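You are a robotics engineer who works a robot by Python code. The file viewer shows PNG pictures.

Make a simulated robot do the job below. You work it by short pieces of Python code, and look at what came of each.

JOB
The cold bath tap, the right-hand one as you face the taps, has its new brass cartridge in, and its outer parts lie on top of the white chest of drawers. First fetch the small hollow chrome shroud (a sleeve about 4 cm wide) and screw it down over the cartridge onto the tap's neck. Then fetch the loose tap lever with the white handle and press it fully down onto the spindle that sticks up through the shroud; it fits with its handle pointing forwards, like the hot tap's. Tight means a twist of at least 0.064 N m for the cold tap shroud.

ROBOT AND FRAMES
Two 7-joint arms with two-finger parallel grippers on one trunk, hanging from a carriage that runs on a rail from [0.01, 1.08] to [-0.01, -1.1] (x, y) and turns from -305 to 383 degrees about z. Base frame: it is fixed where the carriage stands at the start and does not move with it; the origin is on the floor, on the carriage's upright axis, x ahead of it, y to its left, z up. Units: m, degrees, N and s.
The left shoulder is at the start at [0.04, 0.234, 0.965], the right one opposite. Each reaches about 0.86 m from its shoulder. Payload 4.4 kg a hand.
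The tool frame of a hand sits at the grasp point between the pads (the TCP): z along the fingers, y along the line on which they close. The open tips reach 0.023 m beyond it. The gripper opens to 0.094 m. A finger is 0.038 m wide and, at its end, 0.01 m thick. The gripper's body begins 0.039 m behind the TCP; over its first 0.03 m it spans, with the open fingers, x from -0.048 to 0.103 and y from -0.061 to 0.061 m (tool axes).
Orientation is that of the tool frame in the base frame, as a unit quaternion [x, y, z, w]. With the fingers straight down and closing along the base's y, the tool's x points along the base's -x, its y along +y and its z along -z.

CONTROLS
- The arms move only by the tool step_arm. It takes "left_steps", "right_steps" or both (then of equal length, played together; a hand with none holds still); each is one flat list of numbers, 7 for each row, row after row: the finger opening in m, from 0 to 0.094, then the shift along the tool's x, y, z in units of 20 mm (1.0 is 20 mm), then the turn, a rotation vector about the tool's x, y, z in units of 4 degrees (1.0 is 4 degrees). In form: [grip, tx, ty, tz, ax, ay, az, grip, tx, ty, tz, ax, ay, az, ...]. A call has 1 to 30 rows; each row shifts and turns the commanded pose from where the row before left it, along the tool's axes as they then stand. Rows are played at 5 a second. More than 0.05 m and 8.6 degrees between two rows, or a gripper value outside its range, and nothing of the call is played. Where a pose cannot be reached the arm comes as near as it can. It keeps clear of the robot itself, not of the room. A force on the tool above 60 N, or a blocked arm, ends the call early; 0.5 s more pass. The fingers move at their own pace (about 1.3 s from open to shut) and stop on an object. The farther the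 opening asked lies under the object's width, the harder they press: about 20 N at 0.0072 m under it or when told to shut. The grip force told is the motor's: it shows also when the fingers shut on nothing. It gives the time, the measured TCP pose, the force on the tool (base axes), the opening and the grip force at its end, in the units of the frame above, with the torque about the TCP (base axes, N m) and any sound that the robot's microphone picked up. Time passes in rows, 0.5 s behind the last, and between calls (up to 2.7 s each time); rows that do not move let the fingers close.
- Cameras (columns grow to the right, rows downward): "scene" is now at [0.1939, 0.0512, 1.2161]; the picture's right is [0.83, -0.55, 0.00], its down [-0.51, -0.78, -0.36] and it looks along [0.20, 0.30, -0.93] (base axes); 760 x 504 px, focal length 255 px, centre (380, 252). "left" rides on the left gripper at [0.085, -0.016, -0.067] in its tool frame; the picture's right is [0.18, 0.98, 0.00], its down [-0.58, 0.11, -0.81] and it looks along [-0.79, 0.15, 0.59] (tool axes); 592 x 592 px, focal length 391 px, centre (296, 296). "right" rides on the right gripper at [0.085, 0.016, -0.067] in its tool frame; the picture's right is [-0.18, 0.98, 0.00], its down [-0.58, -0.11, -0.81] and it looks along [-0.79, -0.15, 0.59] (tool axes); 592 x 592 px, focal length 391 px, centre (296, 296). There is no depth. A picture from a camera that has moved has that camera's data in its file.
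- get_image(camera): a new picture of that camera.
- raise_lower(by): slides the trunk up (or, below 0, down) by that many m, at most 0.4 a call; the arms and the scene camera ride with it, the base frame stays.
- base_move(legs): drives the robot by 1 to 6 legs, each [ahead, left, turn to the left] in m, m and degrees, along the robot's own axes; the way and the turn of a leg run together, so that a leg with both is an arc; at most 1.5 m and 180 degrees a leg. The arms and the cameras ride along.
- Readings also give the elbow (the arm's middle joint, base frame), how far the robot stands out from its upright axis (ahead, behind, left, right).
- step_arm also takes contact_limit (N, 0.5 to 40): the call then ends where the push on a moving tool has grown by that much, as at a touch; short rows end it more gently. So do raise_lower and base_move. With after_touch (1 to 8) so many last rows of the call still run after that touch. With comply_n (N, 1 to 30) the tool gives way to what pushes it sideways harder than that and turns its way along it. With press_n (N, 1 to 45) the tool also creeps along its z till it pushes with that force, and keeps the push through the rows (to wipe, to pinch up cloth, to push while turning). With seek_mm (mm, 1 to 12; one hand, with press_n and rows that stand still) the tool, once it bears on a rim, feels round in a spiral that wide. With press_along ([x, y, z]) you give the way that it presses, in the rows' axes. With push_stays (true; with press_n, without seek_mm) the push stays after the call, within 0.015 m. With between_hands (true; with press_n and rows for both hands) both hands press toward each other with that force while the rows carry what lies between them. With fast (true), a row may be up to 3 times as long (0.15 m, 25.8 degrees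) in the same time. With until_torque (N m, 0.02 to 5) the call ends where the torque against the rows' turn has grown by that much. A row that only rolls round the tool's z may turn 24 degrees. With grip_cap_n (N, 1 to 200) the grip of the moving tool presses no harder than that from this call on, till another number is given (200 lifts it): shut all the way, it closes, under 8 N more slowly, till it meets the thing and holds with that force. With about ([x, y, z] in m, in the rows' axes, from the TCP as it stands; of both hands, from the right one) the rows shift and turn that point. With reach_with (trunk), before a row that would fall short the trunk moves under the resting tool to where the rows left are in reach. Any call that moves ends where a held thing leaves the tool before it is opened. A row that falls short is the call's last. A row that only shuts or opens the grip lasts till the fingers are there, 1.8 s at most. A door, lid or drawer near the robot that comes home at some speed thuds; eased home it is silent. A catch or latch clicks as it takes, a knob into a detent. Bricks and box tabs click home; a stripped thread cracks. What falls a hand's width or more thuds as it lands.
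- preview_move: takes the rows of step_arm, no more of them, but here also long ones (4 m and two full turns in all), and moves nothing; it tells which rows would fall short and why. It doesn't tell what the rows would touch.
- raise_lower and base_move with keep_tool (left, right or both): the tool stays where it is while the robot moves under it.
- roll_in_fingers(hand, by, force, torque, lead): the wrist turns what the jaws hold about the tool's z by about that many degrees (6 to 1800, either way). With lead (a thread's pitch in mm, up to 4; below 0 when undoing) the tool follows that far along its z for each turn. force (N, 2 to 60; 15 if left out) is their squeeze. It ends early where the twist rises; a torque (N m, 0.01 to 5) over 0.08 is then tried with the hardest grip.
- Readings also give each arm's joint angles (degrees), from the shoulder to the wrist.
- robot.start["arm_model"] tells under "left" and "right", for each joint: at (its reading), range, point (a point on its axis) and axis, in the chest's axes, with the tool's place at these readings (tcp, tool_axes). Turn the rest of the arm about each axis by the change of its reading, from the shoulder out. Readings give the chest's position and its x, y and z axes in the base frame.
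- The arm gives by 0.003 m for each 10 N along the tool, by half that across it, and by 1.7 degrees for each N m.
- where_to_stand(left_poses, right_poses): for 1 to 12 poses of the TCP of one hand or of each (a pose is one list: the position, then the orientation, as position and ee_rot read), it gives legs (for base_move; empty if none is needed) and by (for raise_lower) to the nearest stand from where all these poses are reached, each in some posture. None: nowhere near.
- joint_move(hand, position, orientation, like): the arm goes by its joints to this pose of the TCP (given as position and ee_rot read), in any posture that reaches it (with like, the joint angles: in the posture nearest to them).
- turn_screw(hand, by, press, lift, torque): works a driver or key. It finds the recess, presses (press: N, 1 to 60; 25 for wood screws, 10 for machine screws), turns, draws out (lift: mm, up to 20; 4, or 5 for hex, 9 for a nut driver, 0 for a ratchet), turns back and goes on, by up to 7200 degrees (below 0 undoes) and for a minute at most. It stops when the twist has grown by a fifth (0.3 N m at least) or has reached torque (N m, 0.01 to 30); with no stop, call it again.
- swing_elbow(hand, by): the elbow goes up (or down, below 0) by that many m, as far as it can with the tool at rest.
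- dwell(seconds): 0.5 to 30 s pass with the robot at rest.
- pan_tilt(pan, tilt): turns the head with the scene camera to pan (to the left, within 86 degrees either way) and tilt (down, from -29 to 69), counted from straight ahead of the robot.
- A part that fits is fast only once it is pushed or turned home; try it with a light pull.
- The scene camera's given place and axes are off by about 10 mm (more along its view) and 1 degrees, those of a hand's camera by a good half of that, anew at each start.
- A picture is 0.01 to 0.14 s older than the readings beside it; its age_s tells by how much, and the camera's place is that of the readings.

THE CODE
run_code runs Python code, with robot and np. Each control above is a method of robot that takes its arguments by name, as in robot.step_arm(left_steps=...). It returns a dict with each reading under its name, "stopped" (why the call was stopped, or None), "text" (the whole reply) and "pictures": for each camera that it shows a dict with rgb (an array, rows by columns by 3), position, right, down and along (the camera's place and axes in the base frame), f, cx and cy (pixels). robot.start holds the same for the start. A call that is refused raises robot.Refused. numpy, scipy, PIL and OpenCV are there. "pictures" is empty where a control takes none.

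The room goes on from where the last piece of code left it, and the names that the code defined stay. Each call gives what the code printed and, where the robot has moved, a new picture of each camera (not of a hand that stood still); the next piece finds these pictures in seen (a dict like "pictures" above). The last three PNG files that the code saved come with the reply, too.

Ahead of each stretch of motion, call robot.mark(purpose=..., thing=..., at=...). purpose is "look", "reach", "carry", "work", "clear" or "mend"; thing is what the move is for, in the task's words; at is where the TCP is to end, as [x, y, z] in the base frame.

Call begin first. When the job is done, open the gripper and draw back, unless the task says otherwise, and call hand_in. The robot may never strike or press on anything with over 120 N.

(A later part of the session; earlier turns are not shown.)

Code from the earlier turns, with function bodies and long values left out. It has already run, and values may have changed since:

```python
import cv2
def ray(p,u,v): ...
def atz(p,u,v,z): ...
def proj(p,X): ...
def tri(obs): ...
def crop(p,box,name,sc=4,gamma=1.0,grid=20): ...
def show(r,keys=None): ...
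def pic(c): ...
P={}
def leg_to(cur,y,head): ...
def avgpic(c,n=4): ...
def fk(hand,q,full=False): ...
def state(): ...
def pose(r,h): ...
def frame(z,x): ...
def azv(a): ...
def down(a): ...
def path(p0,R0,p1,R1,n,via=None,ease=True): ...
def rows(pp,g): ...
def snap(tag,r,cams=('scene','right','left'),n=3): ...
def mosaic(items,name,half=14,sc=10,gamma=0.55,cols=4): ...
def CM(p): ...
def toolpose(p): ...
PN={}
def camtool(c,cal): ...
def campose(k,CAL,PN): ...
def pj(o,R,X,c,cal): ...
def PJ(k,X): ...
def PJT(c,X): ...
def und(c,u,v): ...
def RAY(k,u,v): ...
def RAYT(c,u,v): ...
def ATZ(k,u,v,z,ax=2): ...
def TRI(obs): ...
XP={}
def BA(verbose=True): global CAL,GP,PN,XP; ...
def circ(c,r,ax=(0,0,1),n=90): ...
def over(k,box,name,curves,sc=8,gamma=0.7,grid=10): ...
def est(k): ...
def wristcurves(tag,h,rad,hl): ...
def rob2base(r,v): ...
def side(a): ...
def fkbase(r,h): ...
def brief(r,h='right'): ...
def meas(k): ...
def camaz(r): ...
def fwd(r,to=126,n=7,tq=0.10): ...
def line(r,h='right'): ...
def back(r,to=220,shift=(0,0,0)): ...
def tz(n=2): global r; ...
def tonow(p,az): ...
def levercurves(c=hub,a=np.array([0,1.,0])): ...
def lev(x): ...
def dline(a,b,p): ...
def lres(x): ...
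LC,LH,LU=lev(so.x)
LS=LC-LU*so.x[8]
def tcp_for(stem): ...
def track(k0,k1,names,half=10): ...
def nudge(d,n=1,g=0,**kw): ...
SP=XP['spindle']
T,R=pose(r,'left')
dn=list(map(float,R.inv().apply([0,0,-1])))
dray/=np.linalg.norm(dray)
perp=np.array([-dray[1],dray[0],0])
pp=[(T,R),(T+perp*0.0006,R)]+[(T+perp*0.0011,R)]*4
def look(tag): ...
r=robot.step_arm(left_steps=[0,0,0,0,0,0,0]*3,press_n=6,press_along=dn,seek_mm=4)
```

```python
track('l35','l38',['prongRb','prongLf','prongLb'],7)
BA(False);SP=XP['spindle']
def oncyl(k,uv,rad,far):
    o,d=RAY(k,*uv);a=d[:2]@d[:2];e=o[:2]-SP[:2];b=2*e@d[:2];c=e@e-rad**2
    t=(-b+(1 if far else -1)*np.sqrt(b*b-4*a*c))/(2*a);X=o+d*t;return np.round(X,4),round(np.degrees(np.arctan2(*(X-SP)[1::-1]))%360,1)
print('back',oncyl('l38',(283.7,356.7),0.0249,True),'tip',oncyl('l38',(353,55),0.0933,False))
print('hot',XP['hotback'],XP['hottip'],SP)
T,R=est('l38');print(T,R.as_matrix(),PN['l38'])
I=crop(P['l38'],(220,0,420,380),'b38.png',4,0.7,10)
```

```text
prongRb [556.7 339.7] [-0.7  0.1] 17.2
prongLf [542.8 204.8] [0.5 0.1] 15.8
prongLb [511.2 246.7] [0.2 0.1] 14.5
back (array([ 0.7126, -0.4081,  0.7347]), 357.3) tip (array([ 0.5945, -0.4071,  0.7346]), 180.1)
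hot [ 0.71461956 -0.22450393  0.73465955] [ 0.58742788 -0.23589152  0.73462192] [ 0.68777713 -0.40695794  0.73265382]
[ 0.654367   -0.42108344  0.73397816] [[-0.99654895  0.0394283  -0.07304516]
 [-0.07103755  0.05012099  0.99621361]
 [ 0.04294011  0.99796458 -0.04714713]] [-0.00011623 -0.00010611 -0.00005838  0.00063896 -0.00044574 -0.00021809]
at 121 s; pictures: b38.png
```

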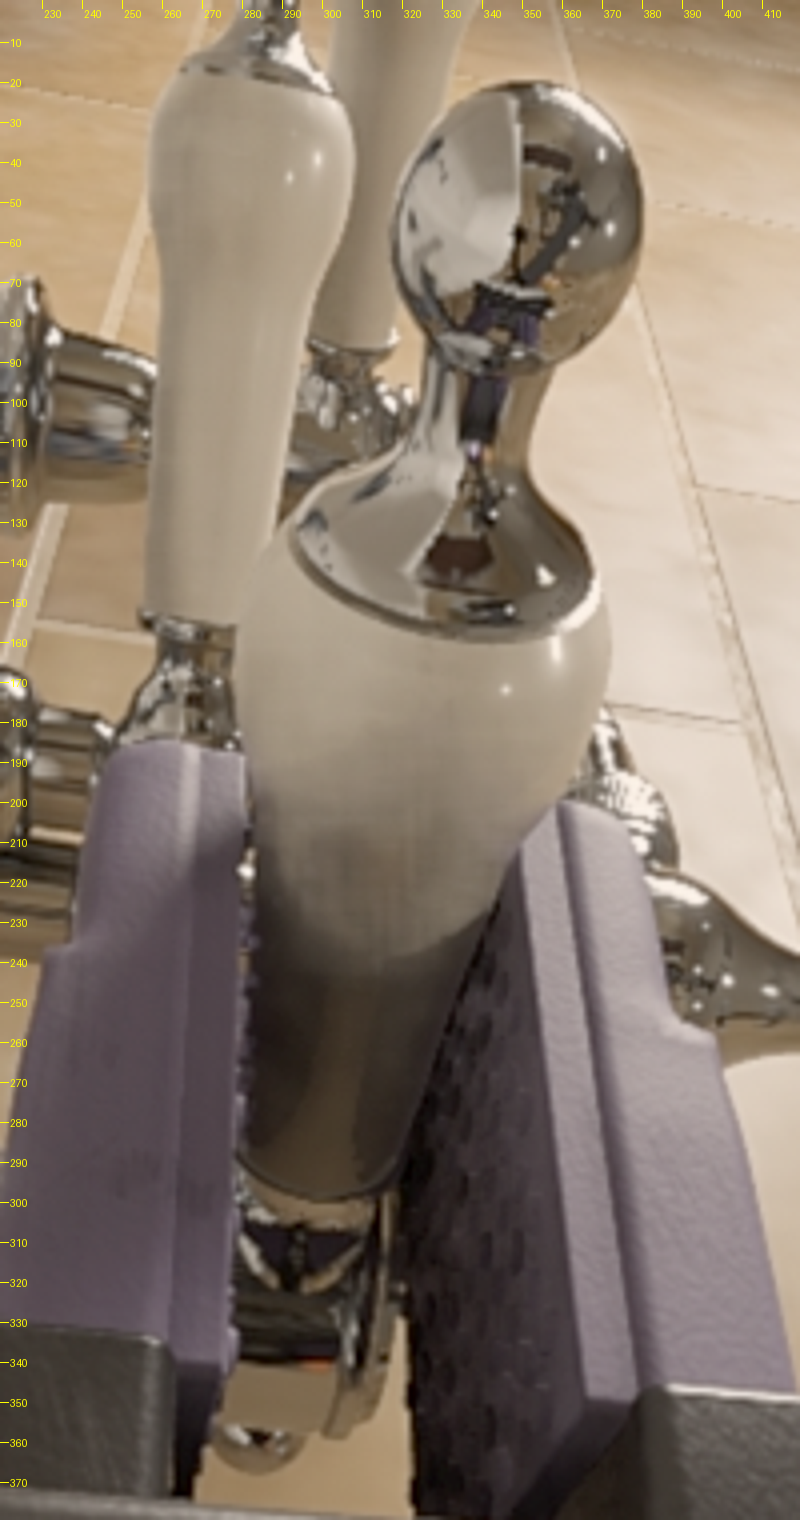

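```python
T,R=pose(r,'left');dn=list(map(float,R.inv().apply([0,0,-1])));upv=[-q for q in dn]
robot.mark(purpose="work",thing="tap lever",at=[0.654,-0.421,0.734])
r=robot.step_arm(left_steps=[0,0,0,0,0,0,0]*4,press_n=9,press_along=dn);brief(r,'left');snap('39',r,('left',),2)
r=robot.step_arm(left_steps=[0,0,0,0,0,0,0]*1+[0]+[q*0.0012/0.02 for q in upv]+[0,0,0]+[0,0,0,0,0,0,0]*2);brief(r,'left')
for i in range(4):
    if r['left_mean force'][2]<-2.3:break
    r=robot.step_arm(left_steps=[0]+[q*0.0008/0.02 for q in upv]+[0,0,0]+[0,0,0,0,0,0,0]*2);print(r['left_position'],r['left_mean force'],[l for l in r['text'].split('\n') if 'heard' in l])
snap('40',r,('left',),2)
I=crop(np.hstack([P['l%d'%j]['rgb'][245:380,110:330] for j in (38,39,40)]),(0,0,660,135),'f.png',3,0.6,20)
def lk(k0,k1,uv,half=10):
    g0=cv2.cvtColor(P[k0]['rgb'],cv2.COLOR_RGB2GRAY);g1=cv2.cvtColor(P[k1]['rgb'],cv2.COLOR_RGB2GRAY)
    q,st_,er=cv2.calcOpticalFlowPyrLK(g0,g1,np.float32([[uv]]),None,winSize=(2*half+1,)*2,maxLevel=1);return np.round(q[0,0]-uv,1)
for k_ in('l39','l40'):print(k_,'hub',lk('l38',k_,(302,352),8),'shroud',lk('l38',k_,(135,320)))
```

```text
time_s: 122.4
left_position: [0.6547, -0.4212, 0.7339]
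left_ee_rot: [-0.011, 0.723, 0.689, -0.04]
left_force: [-0.4, 1.5, 6.8]
left_mean force: [-0.82, 0.05, 6.67]
left_wrist_torque: [0.02, -0.03, 0.02]
left_gripper_width: 0.0184
left_grasp_force: 20.1
left_joint angles: [84.1, 35.2, -128.0, 50.0, 38.5, -103.7, 33.6]
left_elbow: [0.3908, -0.5423, 0.9105]
left joints allow a turn about the tool's z of: [210.0, -150.0]
time_s: 123.3
left_position: [0.6547, -0.4212, 0.734]
left_ee_rot: [-0.011, 0.723, 0.689, -0.04]
left_force: [2.1, 1.5, 3.6]
left_mean force: [0.64, 0.66, 3.26]
left_wrist_torque: [0.0, -0.05, 0.01]
left_gripper_width: 0.0184
left_grasp_force: 20.3
left_joint angles: [84.1, 35.2, -128.0, 50.0, 38.5, -103.7, 33.5]
left_elbow: [0.3908, -0.5423, 0.9105]
left joints allow a turn about the tool's z of: [210.0, -150.0]
[0.6547, -0.4214, 0.734] [4.12, 2.93, -1.23] []
[0.6547, -0.4214, 0.7341] [3.59, 1.86, -2.66] []
l39 hub [0.1 0.4] shroud [ 0.1 -0.3]
l40 hub [-0.1 -0.6] shroud [ 0.  -0.4]
at 125 s; pictures: scene, f.png
```

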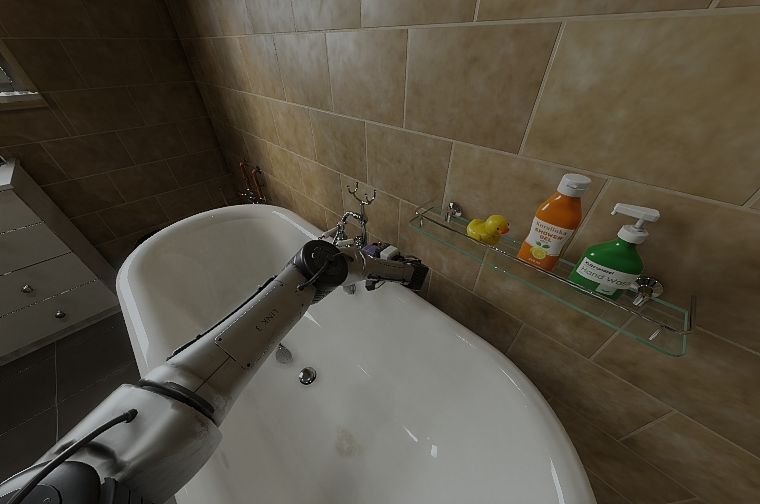

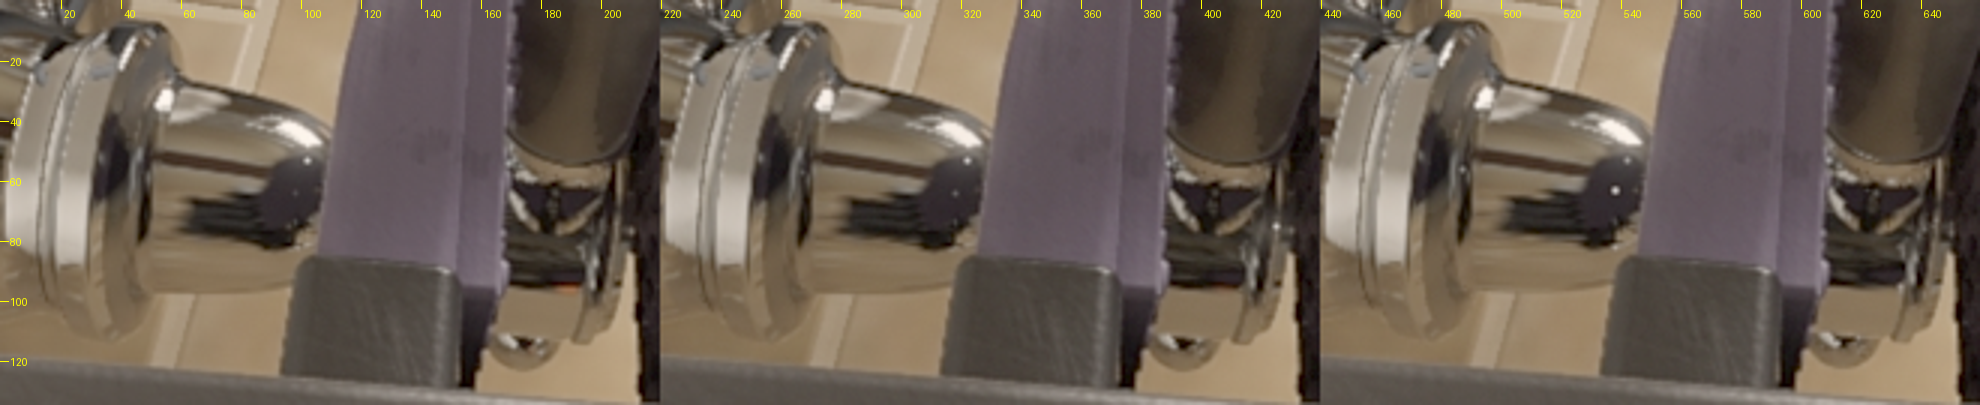

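```python
T,R=pose(r,'left');end=np.array([0.555,-0.505,0.785])
robot.mark(purpose="clear",thing="tap lever",at=list(map(float,end)))
p1=T+R.apply([0.002,0,-0.032])
pp=[(T,R)]*2+path(T,R,p1,R,4,ease=False)[1:]+path(p1,R,end,side(85),8,via=[p1+[-0.02,-0.035,0.005]])[1:]
ll=rows(pp,0.033);print(robot.preview_move(left_steps=ll)['text'])
r=robot.step_arm(left_steps=ll);brief(r,'left')
snap('41',r,('left','scene'))
I=crop(P['l41'],(0,0,420,400),'g.png',4,0.7,20)
I=crop(P['s41'],(280,150,480,400),'h.png',5,0.6,20)
```

```text
every row is in reach
time_s: 131.8
left_position: [0.553, -0.5063, 0.7825]
left_ee_rot: [0.031, 0.707, 0.706, 0.031]
left_force: [0.1, -0.1, -0.5]
left_wrist_torque: [0.01, 0.01, -0.02]
left_gripper_width: 0.0335
left_grasp_force: 0.1
left_joint angles: [25.2, 19.8, -7.0, 95.3, -71.0, -99.1, -27.9]
left_elbow: [0.245, -0.6013, 0.6573]
left joints allow a turn about the tool's z of: [150.0, -200.0]
at 132 s; pictures: scene, left, g.png, h.png
```

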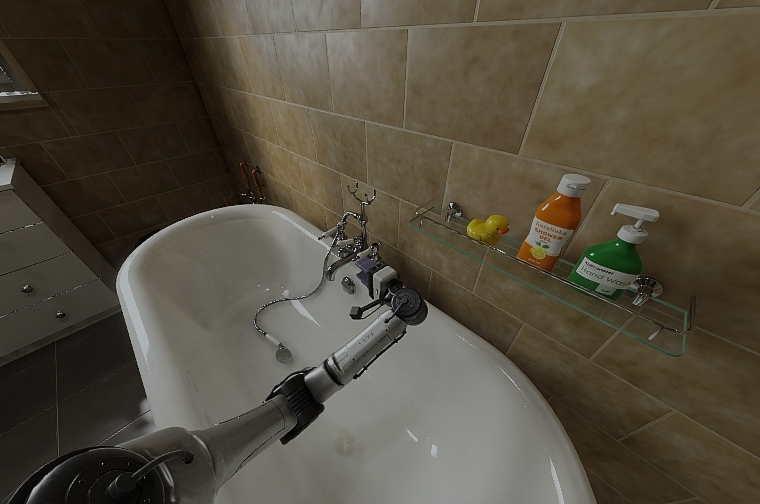

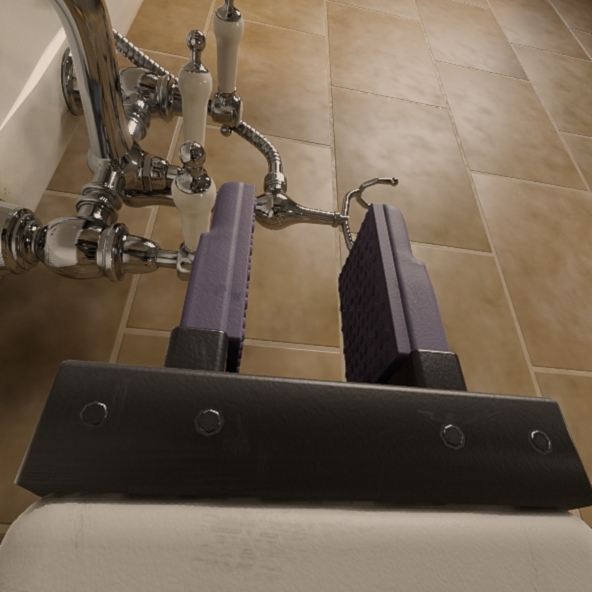

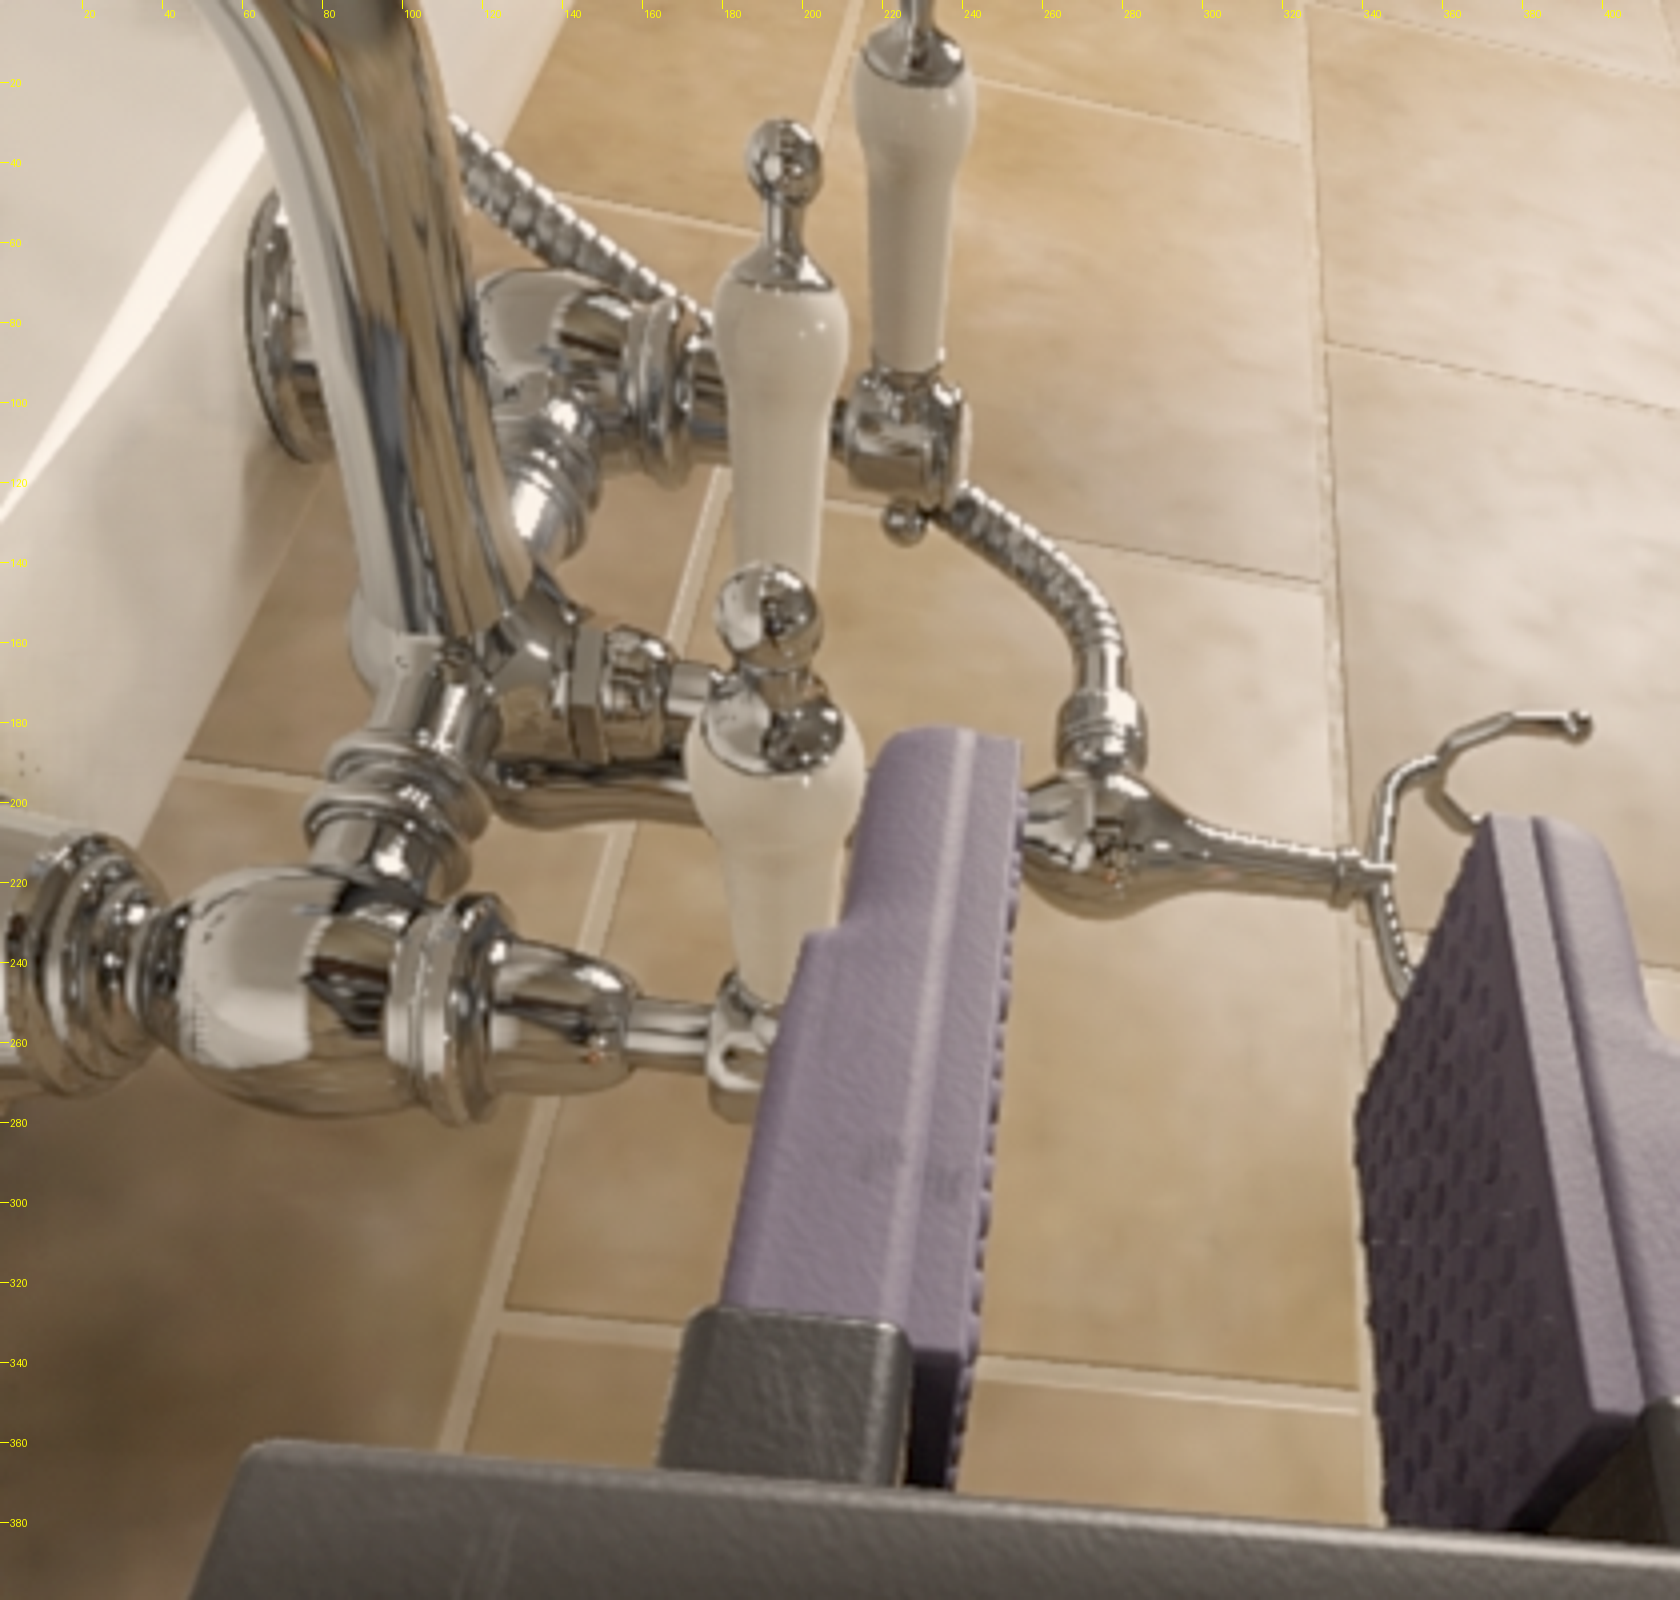

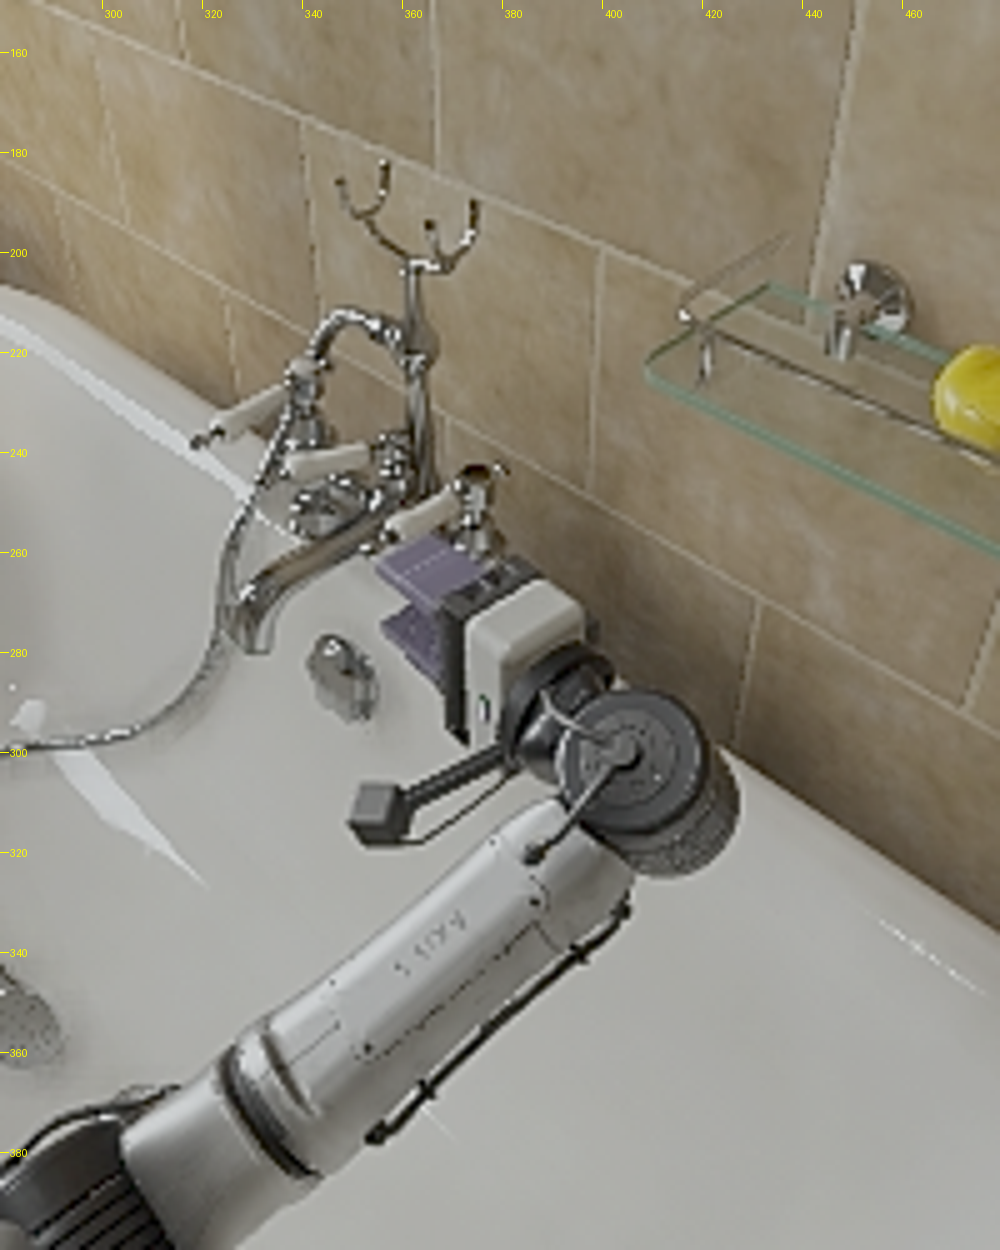

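```python
print('cold tip',oncyl('l41',(191.5,153.5),0.0933,False),'div',PJ('l41',XP['divtip']),'hot',PJ('l41',XP['hotback']),PJ('s41',XP['hottip']))
robot.mark(purpose="clear",thing="tap lever",at=[0.553,-0.506,0.90])
r=robot.raise_lower(by=0.12);print(r['text'])
snap('42',r,('left','scene'))
I=crop(P['s42'],(290,170,450,330),'i.png',7,0.6,20)
```

```text
cold tip (array([ 0.5945, -0.4058,  0.733 ]), 179.3) div [196.8878556   41.12797038] hot [226.23682611 130.94066628] [319.58548769 238.35198639]
time_s: 133.8
left_position: [0.5546, -0.5066, 0.9026]
left_ee_rot: [0.031, 0.707, 0.706, 0.031]
left_force: [0.1, 0.4, -1.3]
left_wrist_torque: [0.01, 0.0, -0.05]
left_gripper_width: 0.0335
left_grasp_force: 0.0
left_joint angles: [25.3, 19.9, -7.2, 95.2, -70.9, -99.4, -27.8]
left_elbow: [0.2467, -0.6019, 0.7765]
right_position: [0.47, -1.1512, 1.0467]
right_ee_rot: [0.073, 0.997, -0.001, 0.002]
right_force: [-0.5, -0.3, -0.7]
right_wrist_torque: [0.0, -0.02, 0.02]
right_gripper_width: 0.0506
right_grasp_force: 0.0
right_joint angles: [102.9, 39.5, -86.8, 104.2, -77.6, 98.5, -111.5]
right_elbow: [0.2834, -1.4153, 1.1547]
trunk travel left (down, up): [-0.381, 0.389]
robot x, y, heading: [-0.0068, -0.9314, -5.5]
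stands out: [0.572, 0.094, 0.506, 0.517]
chest position: [-0.0088, -0.9337, 1.084]
chest axes: [[0.9949, -0.1012, -0.0003], [0.1012, 0.9949, 0.0], [0.0003, 0.0, 1.0]]
head pan, tilt: [50.0, 39.9]
at 134 s; pictures: scene, right, left, i.png
```

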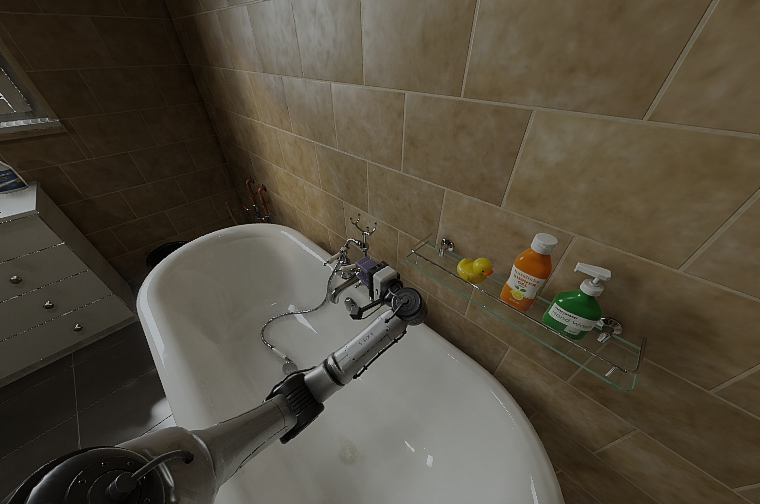

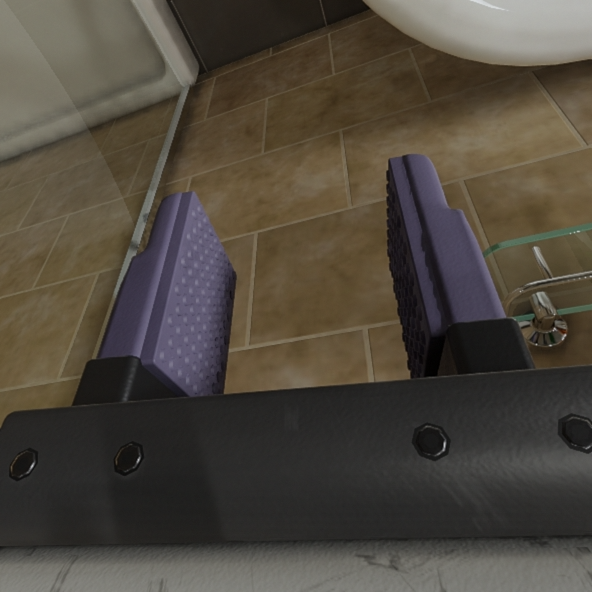

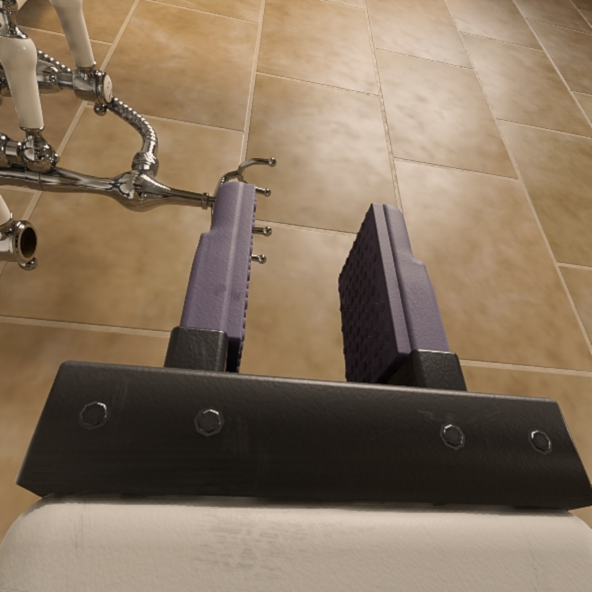

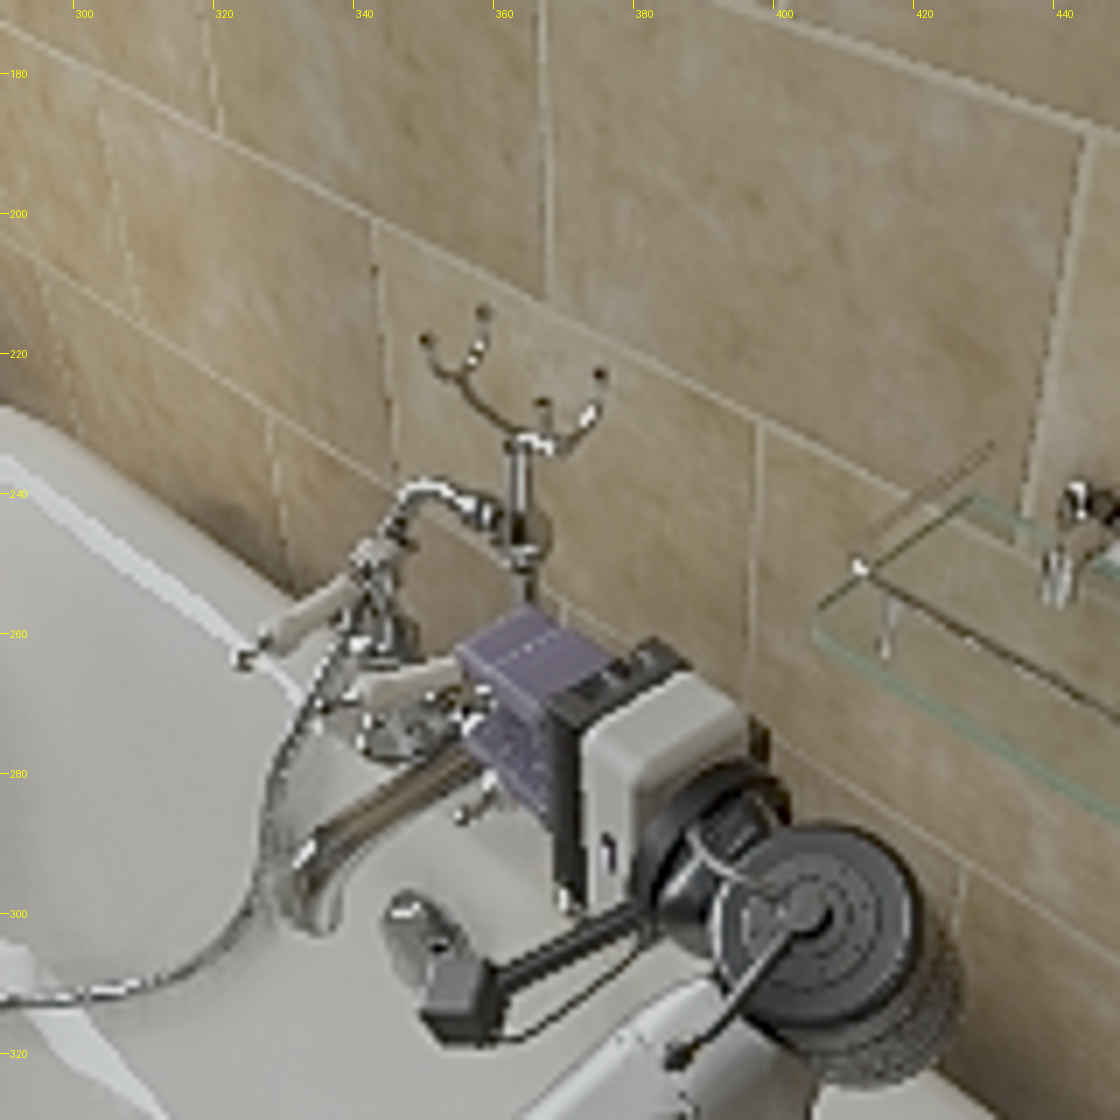

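Request:
hand_in()

```text
Handed in.
```

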